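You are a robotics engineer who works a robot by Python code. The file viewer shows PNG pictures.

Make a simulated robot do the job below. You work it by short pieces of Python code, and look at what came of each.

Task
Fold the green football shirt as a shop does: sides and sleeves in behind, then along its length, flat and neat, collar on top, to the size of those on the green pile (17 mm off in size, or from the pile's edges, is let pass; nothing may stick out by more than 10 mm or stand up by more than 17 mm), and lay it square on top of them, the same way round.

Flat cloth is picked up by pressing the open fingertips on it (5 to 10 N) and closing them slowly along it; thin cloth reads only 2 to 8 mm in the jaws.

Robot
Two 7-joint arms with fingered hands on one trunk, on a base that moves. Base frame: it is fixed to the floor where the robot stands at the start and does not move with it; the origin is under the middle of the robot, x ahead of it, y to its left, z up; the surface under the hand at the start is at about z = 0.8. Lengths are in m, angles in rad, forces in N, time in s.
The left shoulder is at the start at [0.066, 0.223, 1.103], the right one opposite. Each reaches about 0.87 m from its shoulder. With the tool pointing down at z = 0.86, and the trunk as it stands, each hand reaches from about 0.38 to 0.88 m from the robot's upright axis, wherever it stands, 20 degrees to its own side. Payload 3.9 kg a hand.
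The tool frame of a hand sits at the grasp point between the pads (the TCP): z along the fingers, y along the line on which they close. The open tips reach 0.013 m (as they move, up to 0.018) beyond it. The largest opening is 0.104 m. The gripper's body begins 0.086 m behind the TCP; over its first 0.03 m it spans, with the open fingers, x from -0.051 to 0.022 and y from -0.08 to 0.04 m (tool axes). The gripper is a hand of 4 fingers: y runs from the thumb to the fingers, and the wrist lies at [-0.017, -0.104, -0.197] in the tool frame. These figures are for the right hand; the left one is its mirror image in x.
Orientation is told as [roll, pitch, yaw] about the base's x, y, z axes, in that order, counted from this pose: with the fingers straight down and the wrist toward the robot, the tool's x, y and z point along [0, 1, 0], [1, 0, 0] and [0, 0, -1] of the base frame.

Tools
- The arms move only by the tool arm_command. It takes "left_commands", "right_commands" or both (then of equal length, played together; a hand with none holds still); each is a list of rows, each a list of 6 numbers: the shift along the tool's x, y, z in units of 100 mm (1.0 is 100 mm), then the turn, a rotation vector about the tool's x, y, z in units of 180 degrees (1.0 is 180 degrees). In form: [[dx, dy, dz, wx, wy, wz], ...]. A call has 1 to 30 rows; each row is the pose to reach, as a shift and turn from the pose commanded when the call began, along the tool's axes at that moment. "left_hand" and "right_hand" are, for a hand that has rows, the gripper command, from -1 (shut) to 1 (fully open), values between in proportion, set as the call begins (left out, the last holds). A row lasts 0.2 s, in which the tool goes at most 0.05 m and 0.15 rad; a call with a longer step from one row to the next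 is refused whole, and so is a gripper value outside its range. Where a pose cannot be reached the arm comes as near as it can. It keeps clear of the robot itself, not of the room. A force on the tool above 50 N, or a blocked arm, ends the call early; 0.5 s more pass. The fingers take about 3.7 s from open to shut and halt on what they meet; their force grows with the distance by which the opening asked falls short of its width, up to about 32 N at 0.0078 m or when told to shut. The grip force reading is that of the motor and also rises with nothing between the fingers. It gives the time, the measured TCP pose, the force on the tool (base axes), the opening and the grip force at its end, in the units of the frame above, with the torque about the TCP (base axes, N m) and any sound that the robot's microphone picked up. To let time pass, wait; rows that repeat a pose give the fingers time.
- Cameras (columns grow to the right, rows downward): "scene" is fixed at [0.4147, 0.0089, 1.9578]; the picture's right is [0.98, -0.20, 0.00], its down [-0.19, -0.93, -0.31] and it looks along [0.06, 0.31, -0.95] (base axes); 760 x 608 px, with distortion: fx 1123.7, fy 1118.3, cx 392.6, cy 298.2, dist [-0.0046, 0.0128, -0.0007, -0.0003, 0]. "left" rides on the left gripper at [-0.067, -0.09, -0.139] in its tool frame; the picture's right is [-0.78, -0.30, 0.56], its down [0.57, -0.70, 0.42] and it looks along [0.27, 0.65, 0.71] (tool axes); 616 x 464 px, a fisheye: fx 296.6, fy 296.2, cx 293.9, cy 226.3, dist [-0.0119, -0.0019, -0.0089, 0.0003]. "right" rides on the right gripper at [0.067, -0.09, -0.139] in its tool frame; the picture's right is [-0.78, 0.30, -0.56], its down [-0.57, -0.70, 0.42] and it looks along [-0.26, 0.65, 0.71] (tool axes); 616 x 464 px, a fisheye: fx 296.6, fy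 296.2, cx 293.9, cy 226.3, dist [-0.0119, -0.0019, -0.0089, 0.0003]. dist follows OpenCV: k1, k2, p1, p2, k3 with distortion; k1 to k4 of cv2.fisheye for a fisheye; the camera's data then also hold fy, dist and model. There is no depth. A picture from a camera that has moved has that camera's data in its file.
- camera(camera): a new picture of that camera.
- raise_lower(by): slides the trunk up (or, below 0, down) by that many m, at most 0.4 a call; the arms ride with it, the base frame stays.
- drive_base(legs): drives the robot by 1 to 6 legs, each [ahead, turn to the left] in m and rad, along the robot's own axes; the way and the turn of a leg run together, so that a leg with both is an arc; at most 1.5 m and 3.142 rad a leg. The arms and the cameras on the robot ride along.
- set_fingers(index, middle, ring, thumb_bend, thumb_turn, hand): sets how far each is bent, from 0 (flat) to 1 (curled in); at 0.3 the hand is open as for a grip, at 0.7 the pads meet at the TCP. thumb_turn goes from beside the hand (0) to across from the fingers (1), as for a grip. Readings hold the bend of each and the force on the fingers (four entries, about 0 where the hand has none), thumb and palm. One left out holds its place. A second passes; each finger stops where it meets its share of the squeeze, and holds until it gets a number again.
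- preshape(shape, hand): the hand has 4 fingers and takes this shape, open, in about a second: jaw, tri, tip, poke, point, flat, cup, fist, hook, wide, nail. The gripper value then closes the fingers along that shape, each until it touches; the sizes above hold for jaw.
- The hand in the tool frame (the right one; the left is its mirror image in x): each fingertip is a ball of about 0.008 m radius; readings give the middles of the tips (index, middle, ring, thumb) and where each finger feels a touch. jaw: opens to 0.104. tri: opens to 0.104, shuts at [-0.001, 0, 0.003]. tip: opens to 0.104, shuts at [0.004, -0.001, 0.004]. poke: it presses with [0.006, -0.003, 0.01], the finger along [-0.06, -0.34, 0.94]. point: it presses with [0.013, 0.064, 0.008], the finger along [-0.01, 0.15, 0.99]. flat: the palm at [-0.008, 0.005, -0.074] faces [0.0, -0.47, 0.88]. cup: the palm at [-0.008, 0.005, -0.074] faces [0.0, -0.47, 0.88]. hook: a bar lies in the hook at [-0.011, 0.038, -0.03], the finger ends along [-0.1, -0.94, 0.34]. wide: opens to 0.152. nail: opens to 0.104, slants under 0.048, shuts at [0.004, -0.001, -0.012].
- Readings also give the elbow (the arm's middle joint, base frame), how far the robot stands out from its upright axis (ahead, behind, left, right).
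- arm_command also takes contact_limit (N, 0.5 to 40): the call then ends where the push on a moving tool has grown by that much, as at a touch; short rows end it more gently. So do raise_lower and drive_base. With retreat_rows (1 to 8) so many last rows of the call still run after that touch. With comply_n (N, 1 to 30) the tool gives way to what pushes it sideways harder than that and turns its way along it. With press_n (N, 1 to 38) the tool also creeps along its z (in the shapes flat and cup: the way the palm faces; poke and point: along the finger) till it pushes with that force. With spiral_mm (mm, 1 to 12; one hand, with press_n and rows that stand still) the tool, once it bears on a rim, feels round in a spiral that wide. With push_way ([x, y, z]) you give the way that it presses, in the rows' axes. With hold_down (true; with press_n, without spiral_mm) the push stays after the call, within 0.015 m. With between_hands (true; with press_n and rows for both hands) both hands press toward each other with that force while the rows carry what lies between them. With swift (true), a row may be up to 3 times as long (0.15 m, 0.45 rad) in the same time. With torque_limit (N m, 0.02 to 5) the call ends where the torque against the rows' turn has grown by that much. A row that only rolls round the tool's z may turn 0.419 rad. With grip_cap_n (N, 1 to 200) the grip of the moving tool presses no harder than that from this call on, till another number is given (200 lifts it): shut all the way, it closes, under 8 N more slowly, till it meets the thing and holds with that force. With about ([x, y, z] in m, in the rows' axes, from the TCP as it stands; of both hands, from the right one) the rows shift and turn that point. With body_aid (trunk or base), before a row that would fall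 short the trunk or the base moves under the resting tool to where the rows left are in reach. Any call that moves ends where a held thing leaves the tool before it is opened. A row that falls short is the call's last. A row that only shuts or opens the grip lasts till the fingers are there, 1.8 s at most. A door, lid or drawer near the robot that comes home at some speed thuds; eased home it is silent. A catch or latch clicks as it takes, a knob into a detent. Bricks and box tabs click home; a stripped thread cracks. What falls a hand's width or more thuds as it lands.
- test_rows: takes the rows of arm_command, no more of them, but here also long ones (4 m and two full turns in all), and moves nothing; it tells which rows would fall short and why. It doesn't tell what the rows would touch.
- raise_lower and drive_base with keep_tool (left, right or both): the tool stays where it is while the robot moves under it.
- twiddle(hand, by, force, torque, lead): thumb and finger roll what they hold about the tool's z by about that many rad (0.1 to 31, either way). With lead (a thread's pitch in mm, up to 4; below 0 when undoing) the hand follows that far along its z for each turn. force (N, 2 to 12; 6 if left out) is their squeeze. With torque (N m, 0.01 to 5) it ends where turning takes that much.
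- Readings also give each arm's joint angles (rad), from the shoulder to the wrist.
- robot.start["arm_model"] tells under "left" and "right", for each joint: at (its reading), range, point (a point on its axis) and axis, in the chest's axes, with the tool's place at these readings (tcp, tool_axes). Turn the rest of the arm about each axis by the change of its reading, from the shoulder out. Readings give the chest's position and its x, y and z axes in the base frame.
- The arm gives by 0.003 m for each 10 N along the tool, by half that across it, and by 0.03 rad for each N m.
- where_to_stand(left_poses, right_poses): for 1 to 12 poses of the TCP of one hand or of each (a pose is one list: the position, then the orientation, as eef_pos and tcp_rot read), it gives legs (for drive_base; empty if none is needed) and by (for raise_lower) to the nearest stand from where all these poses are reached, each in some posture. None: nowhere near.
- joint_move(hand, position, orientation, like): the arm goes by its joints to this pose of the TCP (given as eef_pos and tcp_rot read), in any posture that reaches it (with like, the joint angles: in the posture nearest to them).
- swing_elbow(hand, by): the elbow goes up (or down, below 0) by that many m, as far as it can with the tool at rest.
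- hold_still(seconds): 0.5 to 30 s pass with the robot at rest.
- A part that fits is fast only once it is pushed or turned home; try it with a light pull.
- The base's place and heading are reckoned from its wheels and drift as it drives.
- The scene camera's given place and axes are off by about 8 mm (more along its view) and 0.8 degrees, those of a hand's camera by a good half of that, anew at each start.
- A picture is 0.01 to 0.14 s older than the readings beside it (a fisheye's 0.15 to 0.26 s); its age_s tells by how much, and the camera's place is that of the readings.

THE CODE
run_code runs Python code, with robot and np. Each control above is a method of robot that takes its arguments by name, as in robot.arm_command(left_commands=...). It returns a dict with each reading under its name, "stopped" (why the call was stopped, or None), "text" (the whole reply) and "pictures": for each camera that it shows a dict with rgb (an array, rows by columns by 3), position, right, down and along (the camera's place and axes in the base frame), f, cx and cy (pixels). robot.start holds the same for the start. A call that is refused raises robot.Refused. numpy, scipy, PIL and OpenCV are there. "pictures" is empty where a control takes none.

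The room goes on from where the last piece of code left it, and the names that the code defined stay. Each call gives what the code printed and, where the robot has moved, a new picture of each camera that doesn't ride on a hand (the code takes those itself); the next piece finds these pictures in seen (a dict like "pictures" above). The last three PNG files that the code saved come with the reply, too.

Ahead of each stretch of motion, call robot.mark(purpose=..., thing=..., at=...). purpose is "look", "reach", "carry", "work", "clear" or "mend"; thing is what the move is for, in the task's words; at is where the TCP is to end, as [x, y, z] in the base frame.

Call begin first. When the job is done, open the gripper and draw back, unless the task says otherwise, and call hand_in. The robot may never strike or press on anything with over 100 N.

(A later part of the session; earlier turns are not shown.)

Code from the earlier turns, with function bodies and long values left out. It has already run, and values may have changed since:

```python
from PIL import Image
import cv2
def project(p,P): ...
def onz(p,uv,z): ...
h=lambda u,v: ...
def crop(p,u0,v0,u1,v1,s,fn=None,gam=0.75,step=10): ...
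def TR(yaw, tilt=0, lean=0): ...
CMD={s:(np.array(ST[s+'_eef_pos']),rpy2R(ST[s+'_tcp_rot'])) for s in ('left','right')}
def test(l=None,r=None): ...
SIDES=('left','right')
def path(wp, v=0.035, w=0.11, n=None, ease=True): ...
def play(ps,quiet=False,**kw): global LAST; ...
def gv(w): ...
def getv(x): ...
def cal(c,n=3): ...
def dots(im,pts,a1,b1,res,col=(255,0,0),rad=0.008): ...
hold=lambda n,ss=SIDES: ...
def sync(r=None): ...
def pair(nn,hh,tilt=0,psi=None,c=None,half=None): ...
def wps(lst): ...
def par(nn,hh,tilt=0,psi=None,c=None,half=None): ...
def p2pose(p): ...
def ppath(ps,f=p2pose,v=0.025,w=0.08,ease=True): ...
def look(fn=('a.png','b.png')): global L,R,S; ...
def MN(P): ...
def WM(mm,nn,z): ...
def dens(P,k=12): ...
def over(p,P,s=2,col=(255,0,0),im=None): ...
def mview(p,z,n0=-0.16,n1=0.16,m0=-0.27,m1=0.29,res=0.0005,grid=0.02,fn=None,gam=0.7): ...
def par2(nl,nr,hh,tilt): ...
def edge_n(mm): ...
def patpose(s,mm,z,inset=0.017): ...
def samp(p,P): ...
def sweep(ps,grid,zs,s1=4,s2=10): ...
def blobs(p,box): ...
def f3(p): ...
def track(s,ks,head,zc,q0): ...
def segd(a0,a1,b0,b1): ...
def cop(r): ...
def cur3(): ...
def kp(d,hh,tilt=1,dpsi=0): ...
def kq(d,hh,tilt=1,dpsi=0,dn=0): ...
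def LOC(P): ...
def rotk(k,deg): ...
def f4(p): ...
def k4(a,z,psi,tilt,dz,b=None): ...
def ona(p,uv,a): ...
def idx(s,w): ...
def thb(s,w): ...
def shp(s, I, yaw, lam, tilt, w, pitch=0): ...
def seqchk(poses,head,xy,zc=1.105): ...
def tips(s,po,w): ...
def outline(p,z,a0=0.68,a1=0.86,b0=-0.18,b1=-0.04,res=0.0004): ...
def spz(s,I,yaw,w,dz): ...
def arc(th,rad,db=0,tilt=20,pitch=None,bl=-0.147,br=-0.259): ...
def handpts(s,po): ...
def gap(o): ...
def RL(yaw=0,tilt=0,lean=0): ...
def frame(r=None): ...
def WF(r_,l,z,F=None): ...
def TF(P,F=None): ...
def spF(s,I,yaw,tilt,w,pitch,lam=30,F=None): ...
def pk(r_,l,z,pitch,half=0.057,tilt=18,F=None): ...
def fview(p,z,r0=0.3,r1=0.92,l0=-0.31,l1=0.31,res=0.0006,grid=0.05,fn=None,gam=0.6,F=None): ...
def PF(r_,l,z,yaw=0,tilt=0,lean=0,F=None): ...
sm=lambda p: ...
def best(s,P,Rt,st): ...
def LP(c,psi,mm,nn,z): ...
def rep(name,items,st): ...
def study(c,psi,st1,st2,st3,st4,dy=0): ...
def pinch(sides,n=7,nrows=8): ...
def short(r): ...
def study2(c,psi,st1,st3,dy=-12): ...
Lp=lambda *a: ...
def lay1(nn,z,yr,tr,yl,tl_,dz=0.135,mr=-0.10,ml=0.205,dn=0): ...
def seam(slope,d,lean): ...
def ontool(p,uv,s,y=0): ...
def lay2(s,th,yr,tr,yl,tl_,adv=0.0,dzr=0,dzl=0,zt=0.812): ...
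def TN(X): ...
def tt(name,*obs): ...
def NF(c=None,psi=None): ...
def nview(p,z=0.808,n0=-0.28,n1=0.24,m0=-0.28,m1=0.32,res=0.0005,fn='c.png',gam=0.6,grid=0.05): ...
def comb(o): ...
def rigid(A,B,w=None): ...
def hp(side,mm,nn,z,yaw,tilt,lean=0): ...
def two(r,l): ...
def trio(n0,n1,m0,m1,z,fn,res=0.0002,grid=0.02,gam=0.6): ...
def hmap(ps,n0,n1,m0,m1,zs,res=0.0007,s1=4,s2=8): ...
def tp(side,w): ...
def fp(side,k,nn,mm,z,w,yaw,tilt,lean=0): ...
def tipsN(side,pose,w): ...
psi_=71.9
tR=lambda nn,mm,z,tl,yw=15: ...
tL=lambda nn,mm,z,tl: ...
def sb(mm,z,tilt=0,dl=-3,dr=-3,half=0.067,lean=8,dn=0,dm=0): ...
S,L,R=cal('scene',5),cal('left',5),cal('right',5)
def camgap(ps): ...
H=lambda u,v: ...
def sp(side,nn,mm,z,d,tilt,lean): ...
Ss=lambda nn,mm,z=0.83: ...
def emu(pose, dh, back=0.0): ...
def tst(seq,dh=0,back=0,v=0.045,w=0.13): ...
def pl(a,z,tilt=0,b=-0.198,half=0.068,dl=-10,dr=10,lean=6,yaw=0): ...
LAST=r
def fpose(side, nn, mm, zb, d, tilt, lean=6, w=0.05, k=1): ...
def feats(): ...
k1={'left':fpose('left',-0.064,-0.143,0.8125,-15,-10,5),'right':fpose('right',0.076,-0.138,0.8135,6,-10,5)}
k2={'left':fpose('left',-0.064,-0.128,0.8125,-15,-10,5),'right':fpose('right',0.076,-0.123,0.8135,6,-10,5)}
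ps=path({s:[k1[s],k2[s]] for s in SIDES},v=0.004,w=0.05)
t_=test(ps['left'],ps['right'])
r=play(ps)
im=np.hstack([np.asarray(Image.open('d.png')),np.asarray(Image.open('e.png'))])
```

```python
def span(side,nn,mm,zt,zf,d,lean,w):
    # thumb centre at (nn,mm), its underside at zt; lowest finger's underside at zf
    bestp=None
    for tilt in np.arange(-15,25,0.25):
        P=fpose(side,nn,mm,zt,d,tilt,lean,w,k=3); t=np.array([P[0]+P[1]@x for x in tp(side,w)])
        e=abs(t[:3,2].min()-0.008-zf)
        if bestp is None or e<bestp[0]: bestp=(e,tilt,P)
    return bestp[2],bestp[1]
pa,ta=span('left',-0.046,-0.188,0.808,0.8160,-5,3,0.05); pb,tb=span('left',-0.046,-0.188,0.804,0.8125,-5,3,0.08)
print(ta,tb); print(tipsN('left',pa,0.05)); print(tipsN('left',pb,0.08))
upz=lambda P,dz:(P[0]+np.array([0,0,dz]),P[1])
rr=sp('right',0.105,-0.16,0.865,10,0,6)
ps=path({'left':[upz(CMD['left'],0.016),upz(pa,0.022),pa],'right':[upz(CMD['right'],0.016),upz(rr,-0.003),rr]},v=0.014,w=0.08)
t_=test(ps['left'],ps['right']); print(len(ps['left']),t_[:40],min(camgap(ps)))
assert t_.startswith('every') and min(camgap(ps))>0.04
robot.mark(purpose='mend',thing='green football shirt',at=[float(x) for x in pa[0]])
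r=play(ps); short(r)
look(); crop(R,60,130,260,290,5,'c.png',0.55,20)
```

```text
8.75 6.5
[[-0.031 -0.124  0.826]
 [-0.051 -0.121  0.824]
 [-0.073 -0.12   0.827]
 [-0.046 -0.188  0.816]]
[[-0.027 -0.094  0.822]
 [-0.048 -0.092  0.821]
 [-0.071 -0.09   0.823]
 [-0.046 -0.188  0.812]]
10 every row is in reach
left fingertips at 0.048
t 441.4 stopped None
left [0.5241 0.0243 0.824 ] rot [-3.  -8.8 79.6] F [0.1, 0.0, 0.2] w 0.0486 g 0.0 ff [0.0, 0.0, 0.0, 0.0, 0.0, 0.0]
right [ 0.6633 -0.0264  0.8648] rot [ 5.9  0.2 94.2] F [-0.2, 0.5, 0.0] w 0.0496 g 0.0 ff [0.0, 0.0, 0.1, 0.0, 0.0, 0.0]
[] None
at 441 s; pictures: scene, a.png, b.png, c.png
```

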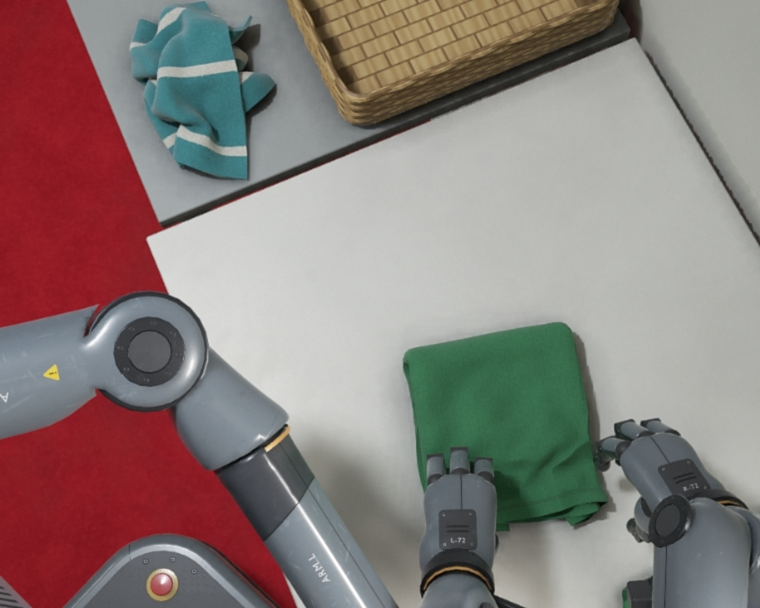

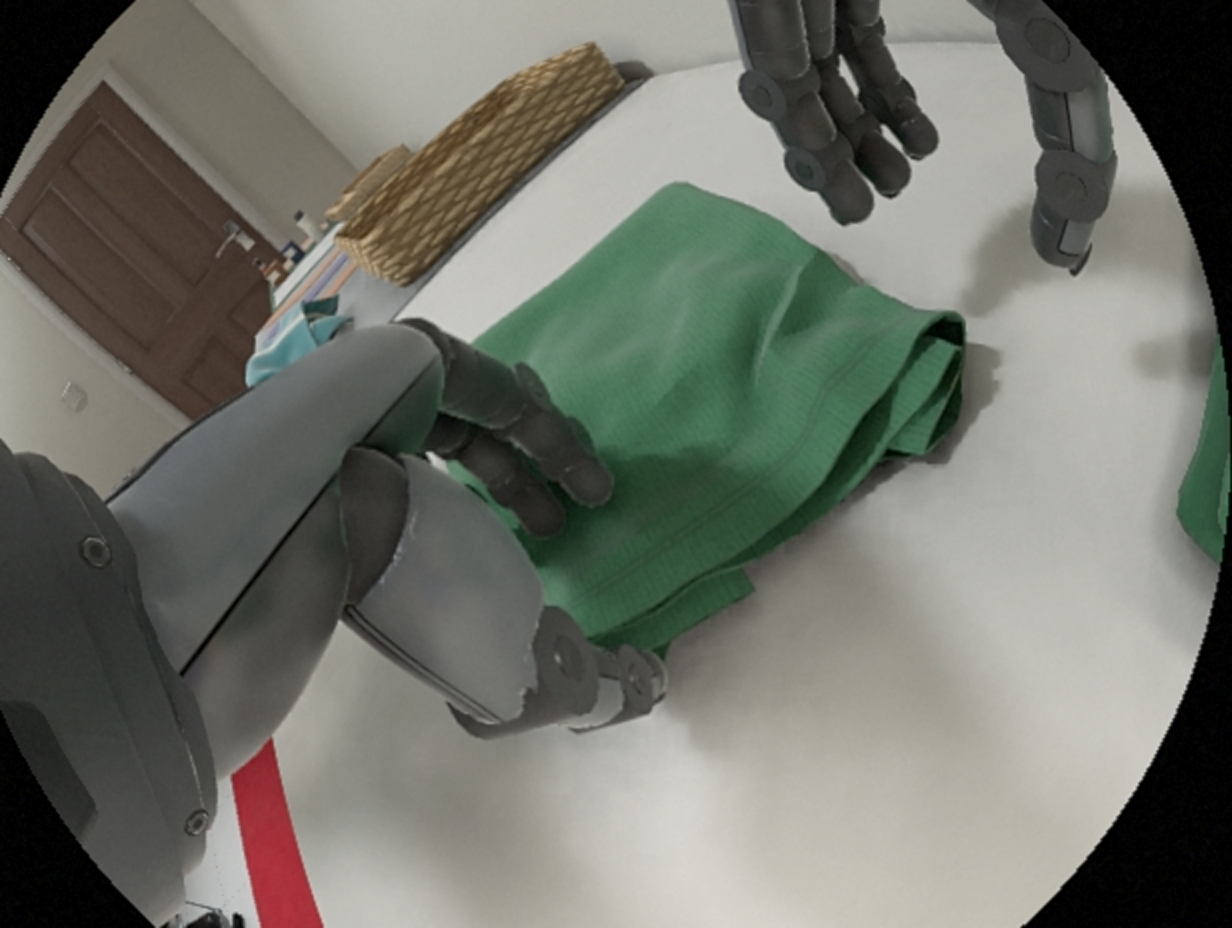

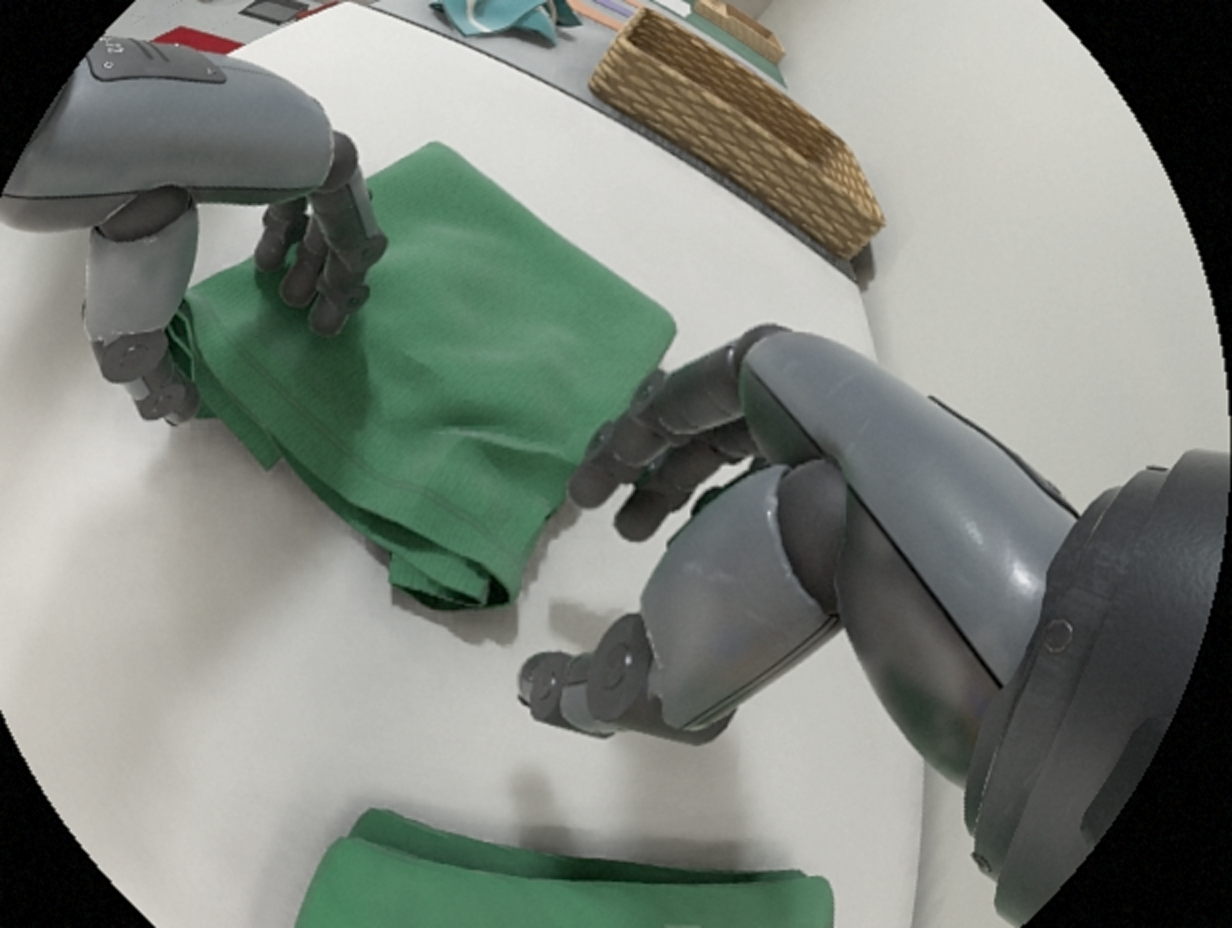

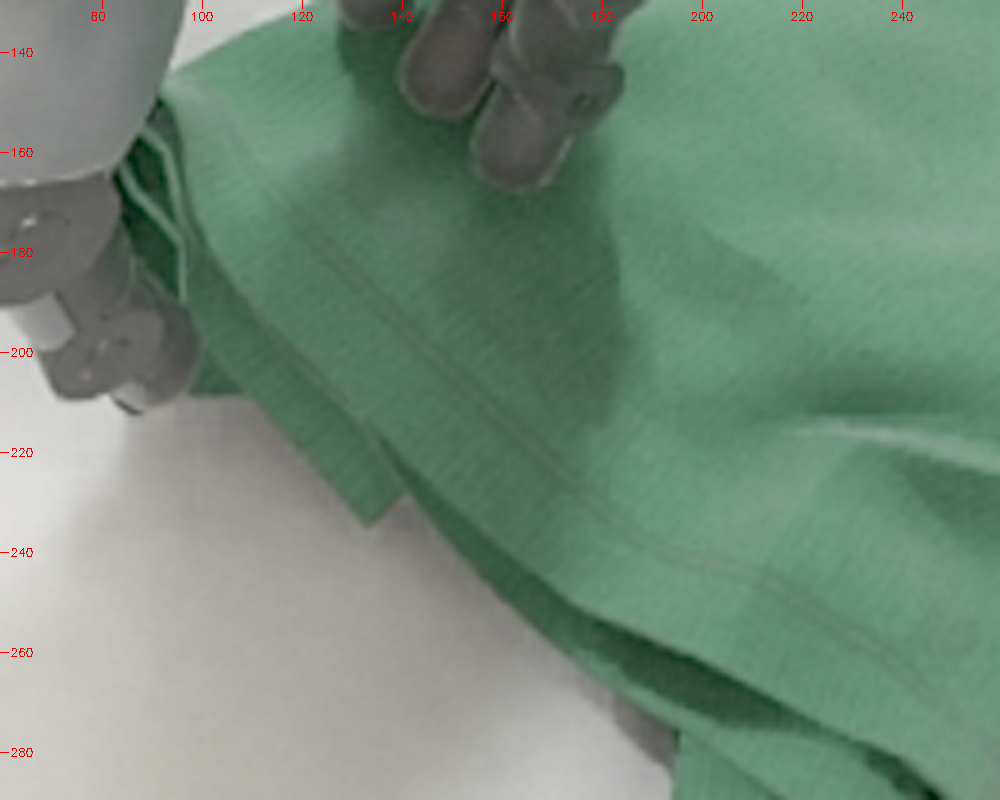

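```python
print(LAST['text'].split('\n')[10:14])
k=[k for k in LAST if 'left' in k and 'tip' in k]; print(k)
tips=np.array(LAST[k[0]]); print([TN(t) for t in tips])
im=crop(R,60,170,140,240,12,None,0.55,10)
def dot(im,p,X,u0,v0,s,c):
    u,v=project(p,X); cv2.circle(im,(int((u-u0+0.5)*s),int((v-v0+0.5)*s)),4,c,-1)
dot(im,R,tips[3],60,170,12,(255,0,0)); dot(im,R,np.r_[tips[3][:2],0.805],60,170,12,(0,0,255)); dot(im,R,Lp(-0.184,-0.046,0.806),60,170,12,(255,255,0))
for n in [-0.01,-0.03,-0.046]: dot(im,R,Lp(-0.176,n,0.809),60,170,12,(255,0,255))
Image.fromarray(im).save('a.png')
```

```text
['left_fingertips: [[-0.0096, 0.0332, 0.0038], [0.011, 0.0325, 0.0043], [0.0315, 0.0326, 0.0018], [-0.0003, -0.0346, 0.0032]]', 'left_joint angles: [1.513, -0.127, -1.709, 1.374, 1.016, -1.826, 2.625]', 'left_elbow: [0.255, 0.2779, 1.114]', 'right_eef_pos: [0.6531, 0.1186, 0.8648]']
['left_fingertips']
[array([-0.546, -0.309,  0.004]), array([-0.525, -0.308,  0.004]), array([-0.505, -0.306,  0.002]), array([-0.53 , -0.376,  0.003])]
at 441 s; pictures: a.png
```

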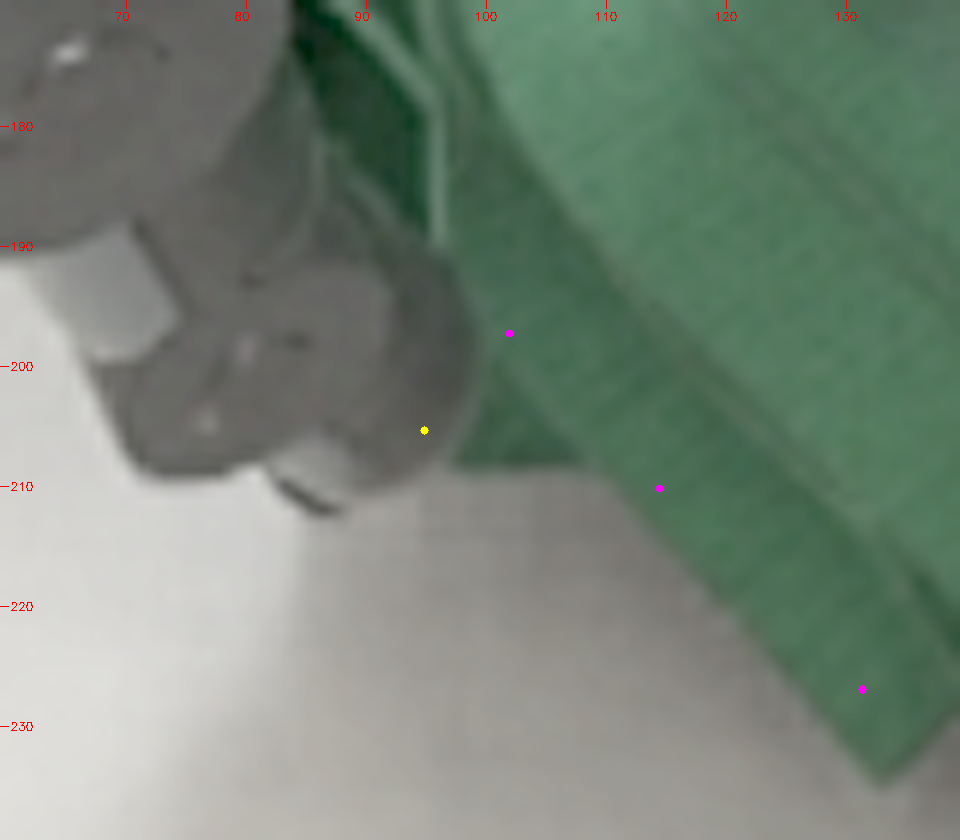

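```python
robot.mark(purpose='mend',thing='green football shirt',at=[float(x) for x in pb[0]])
r=play(hold(5,['left']),quiet=True,press_n=4)
print(TN(r['left_eef_pos']),r['left_contact_force'],r['left_finger forces'],tipsN('left',CMD['left'],0.05)[:,2])
dz=CMD['left'][0][2]-(pa[0][2]-0.004)
pb2=upz(pb,dz)
ps=path({'left':[pb2]},n=6,ease=False); ps['left']+= [pb2]
r=play(ps,press_n=4,left_hand=gv(0.08)); short(r); print(tipsN('left',CMD['left'],0.08))
look(); nview(S,0.82,-0.14,0.14,-0.26,0.1,0.0003,'c.png',grid=0.02)
```

```text
[-0.043 -0.155  0.819] [0.0, -0.6, 2.6] [0.0, 0.0, 0.1, 0.1, 1.4, 0.0] [0.82  0.819 0.822 0.811]
t 444.6 stopped None
left [0.5291 0.037  0.8181] rot [-3.2 -6.5 79.6] F [-0.1, -1.5, 3.3] w 0.0799 g 0.2 ff [0.0, 0.0, 0.0, 0.0, 2.1, 0.0]
right [ 0.6628 -0.0266  0.865 ] rot [ 5.9  0.2 94.2] F [-0.1, 0.5, 0.1] w 0.0496 g 0.1 ff [0.1, 0.1, 0.0, 0.0, 0.1, 0.0]
[] None
[[-0.027 -0.095  0.82 ]
 [-0.048 -0.092  0.818]
 [-0.071 -0.091  0.821]
 [-0.046 -0.189  0.81 ]]
at 445 s; pictures: scene, a.png, b.png, c.png
```

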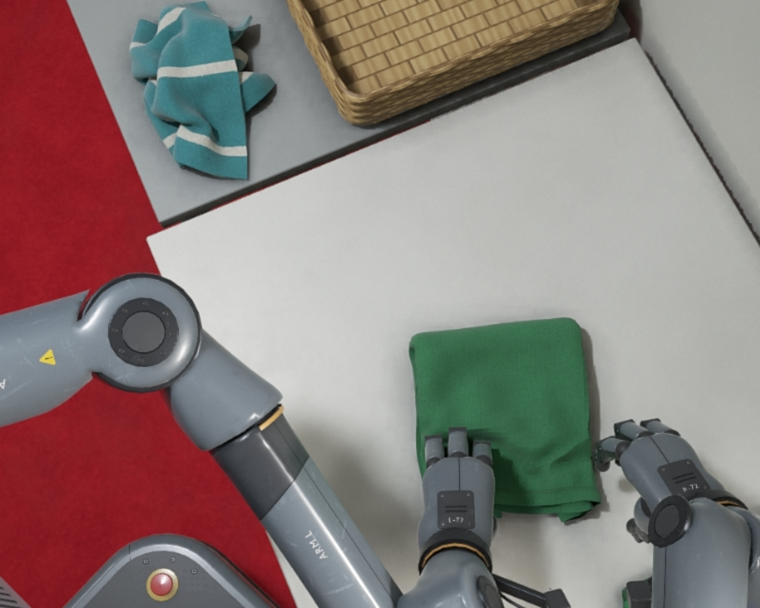

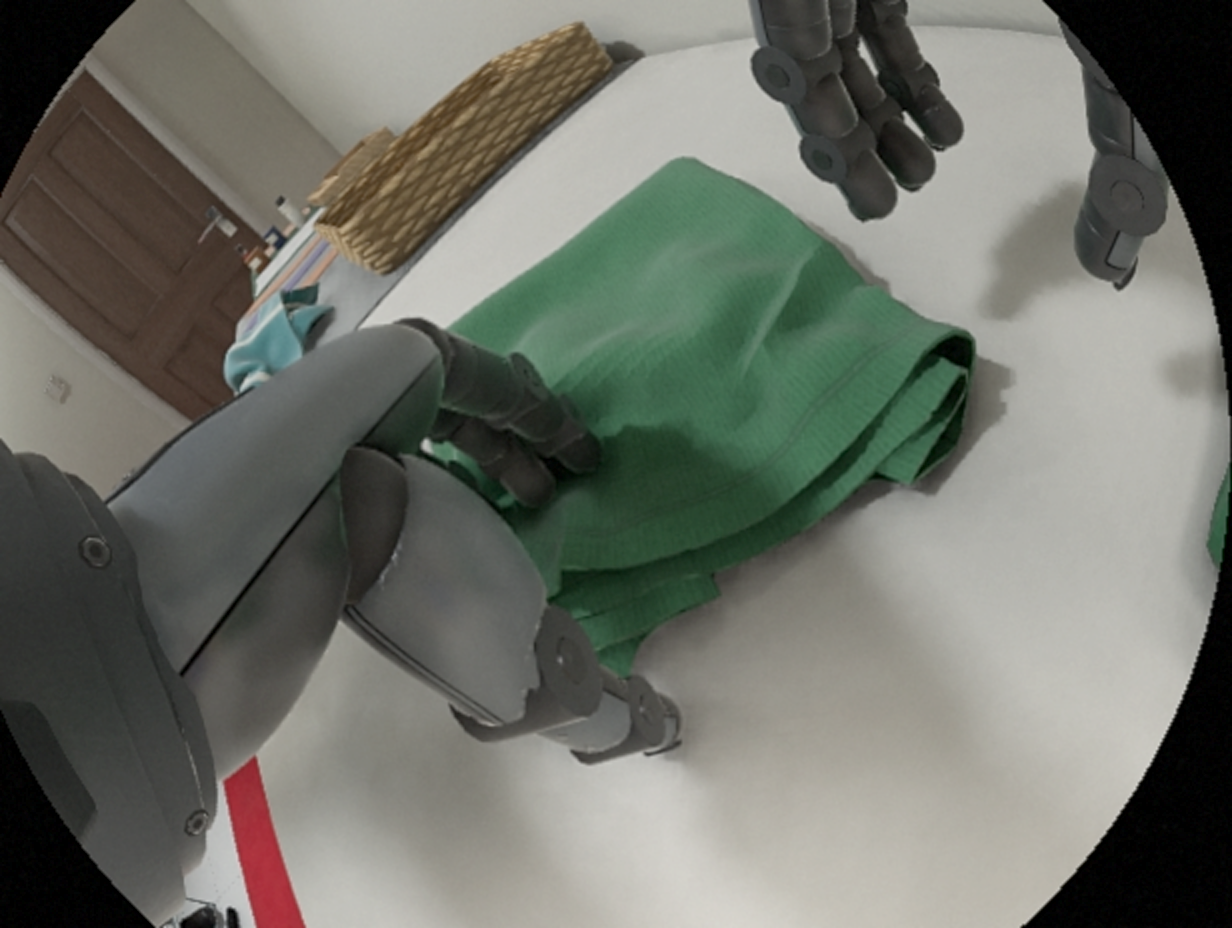

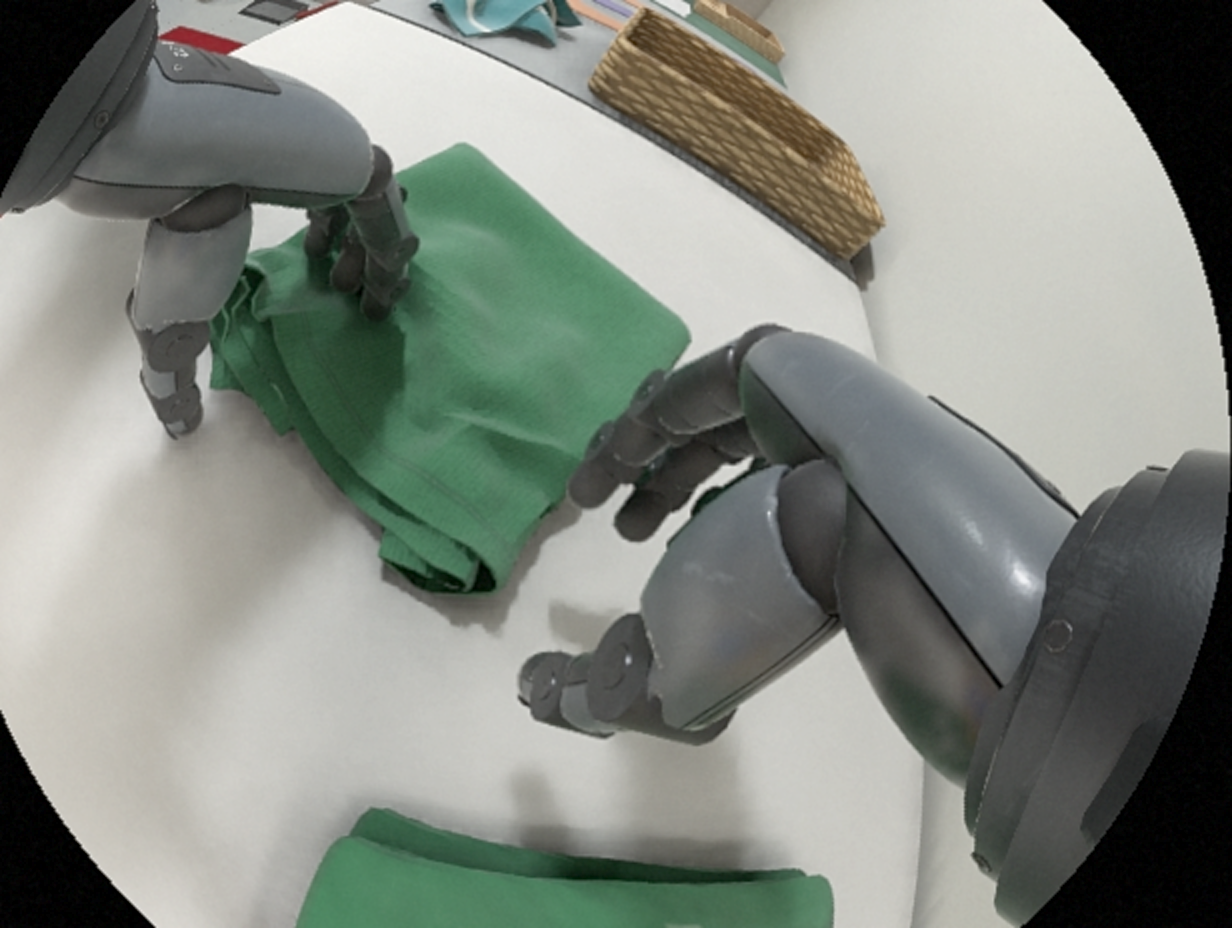

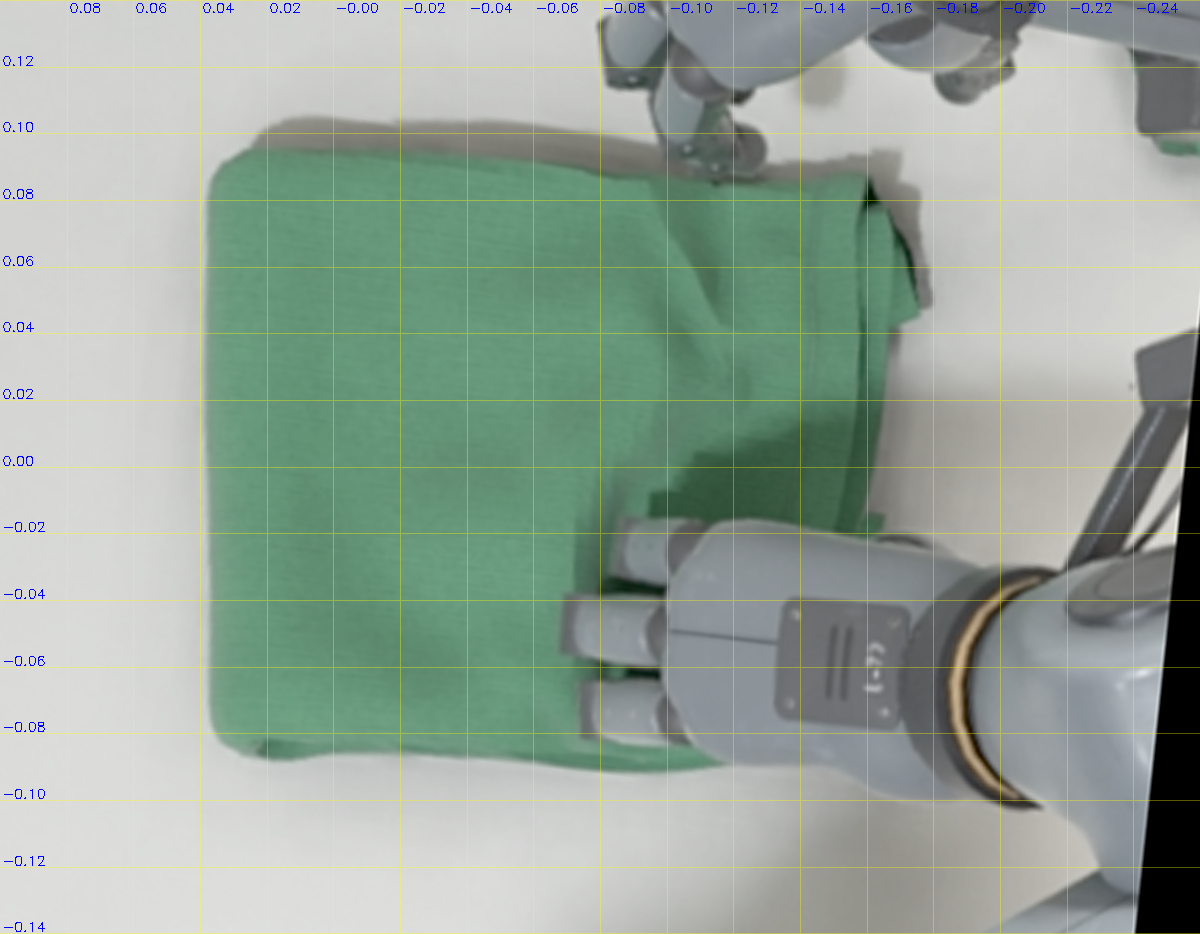

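```python
print(TN(onz(R,np.array(h(210.5,389)),0.806)))
trio(-0.11,0.11,-0.2,-0.11,0.808,'a.png',res=0.0002,grid=0.02)
crop(R,90,120,270,310,6,'b.png',0.5,20)
crop(L,260,150,500,360,5,'c.png',0.5,20)
```

```text
[-0.049 -0.171  0.806]
at 445 s; pictures: a.png, b.png, c.png
```

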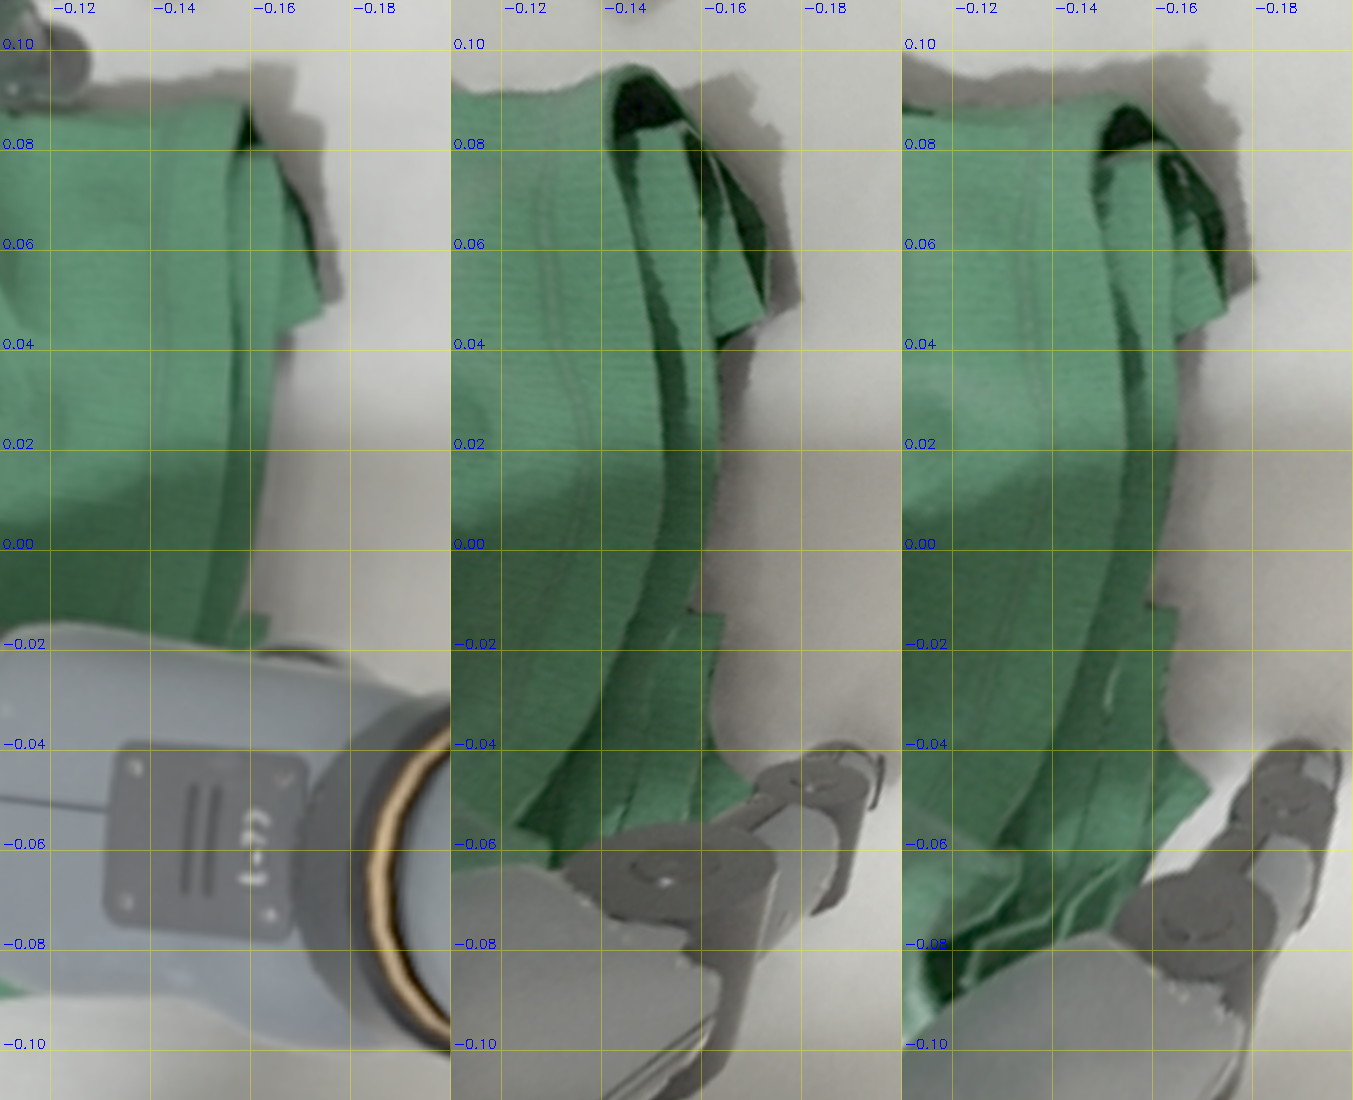

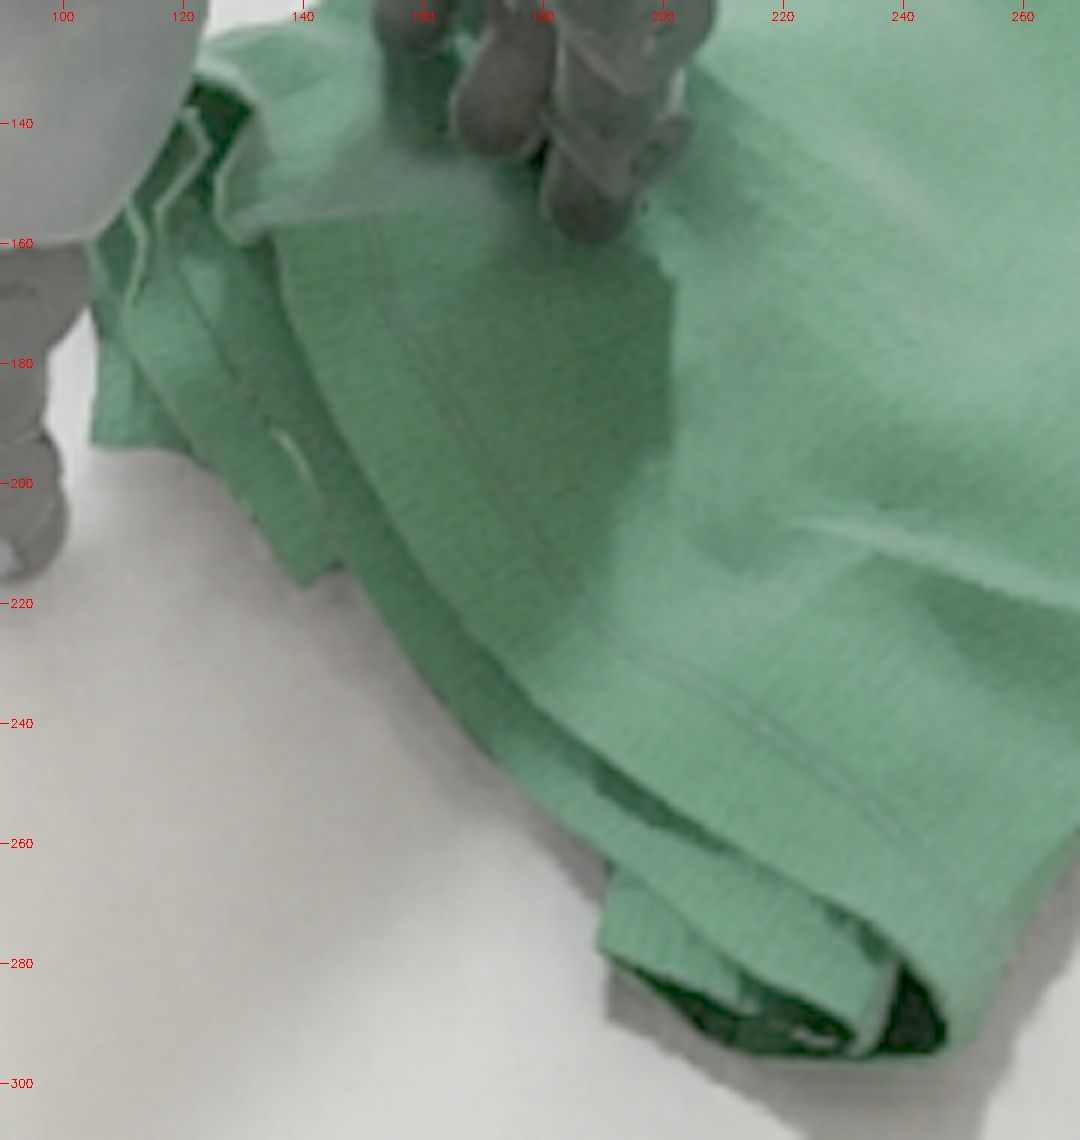

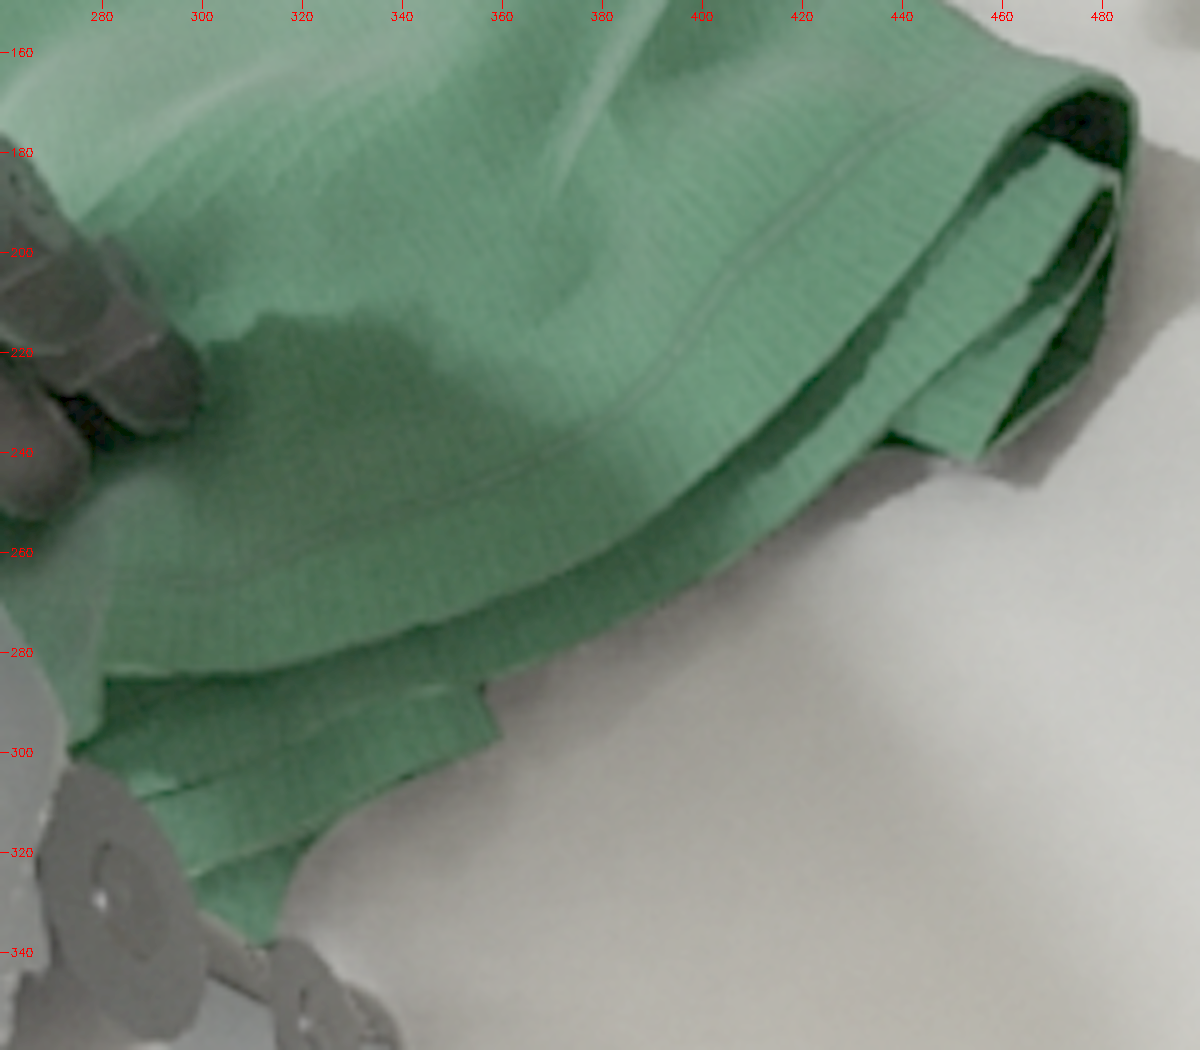

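```python
wl,wr=0.044,0.054
gl=fpose('left',-0.072,-0.104,0.812,-10,2,6,wl); gr=fpose('right',0.072,-0.108,0.812,8,2,6,wr)
print(TN(gl[0]),TN(gr[0])); print(tipsN('left',gl,wl)); print(tipsN('right',gr,wr))
ps=path({'left':[upz(CMD['left'],0.026),upz(gl,0.028),gl],'right':[CMD['right'],upz(gr,0.032),gr]},v=0.012,w=0.08)
t_=test(ps['left'],ps['right']); print(len(ps['left']),t_[:40],min(camgap(ps)))
assert t_.startswith('every') and min(camgap(ps))>0.04
robot.mark(purpose='reach',thing='green football shirt',at=[float(x) for x in gr[0]])
r=play({s:ps[s][:3] for s in SIDES},quiet=True)
print([TN(r[s+'_eef_pos']) for s in SIDES],[TN(CMD[s][0]) for s in SIDES])
sync()
ps=path({'left':[upz(gl,0.028),upz(gl,0.012)],'right':[upz(gr,0.032),upz(gr,0.012)]},v=0.008,w=0.06)
r=play(ps,left_hand=gv(wl),right_hand=gv(wr)); short(r)
look(); nview(S,0.82,-0.14,0.14,-0.26,0.1,0.0003,'c.png',grid=0.02)
```

```text
[-0.067 -0.136  0.824] [ 0.067 -0.144  0.824]
[[-0.052 -0.108  0.823]
 [-0.072 -0.104  0.82 ]
 [-0.093 -0.1    0.822]
 [-0.072 -0.166  0.82 ]]
[[ 0.052 -0.111  0.823]
 [ 0.072 -0.108  0.82 ]
 [ 0.094 -0.105  0.822]
 [ 0.071 -0.179  0.82 ]]
11 every row is in reach
left fingertips at 0.061
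[array([-0.042, -0.14 ,  0.84 ]), array([ 0.105, -0.16 ,  0.865])] [array([-0.042, -0.142,  0.842]), array([ 0.105, -0.16 ,  0.865])]
t 448.2 stopped None
left [0.5062 0.05   0.8366] rot [-5.8 -1.8 74.6] F [0.1, -0.1, 0.0] w 0.0442 g 0.0 ff [0.1, 0.0, 0.0, 0.0, 0.0, 0.0]
right [0.631  0.0007 0.8368] rot [ 6.3 -2.2 92.8] F [-0.1, 0.3, 0.1] w 0.0529 g 0.1 ff [0.0, 0.0, 0.0, 0.0, 0.0, 0.1]
[] None
at 448 s; pictures: scene, a.png, b.png, c.png
```

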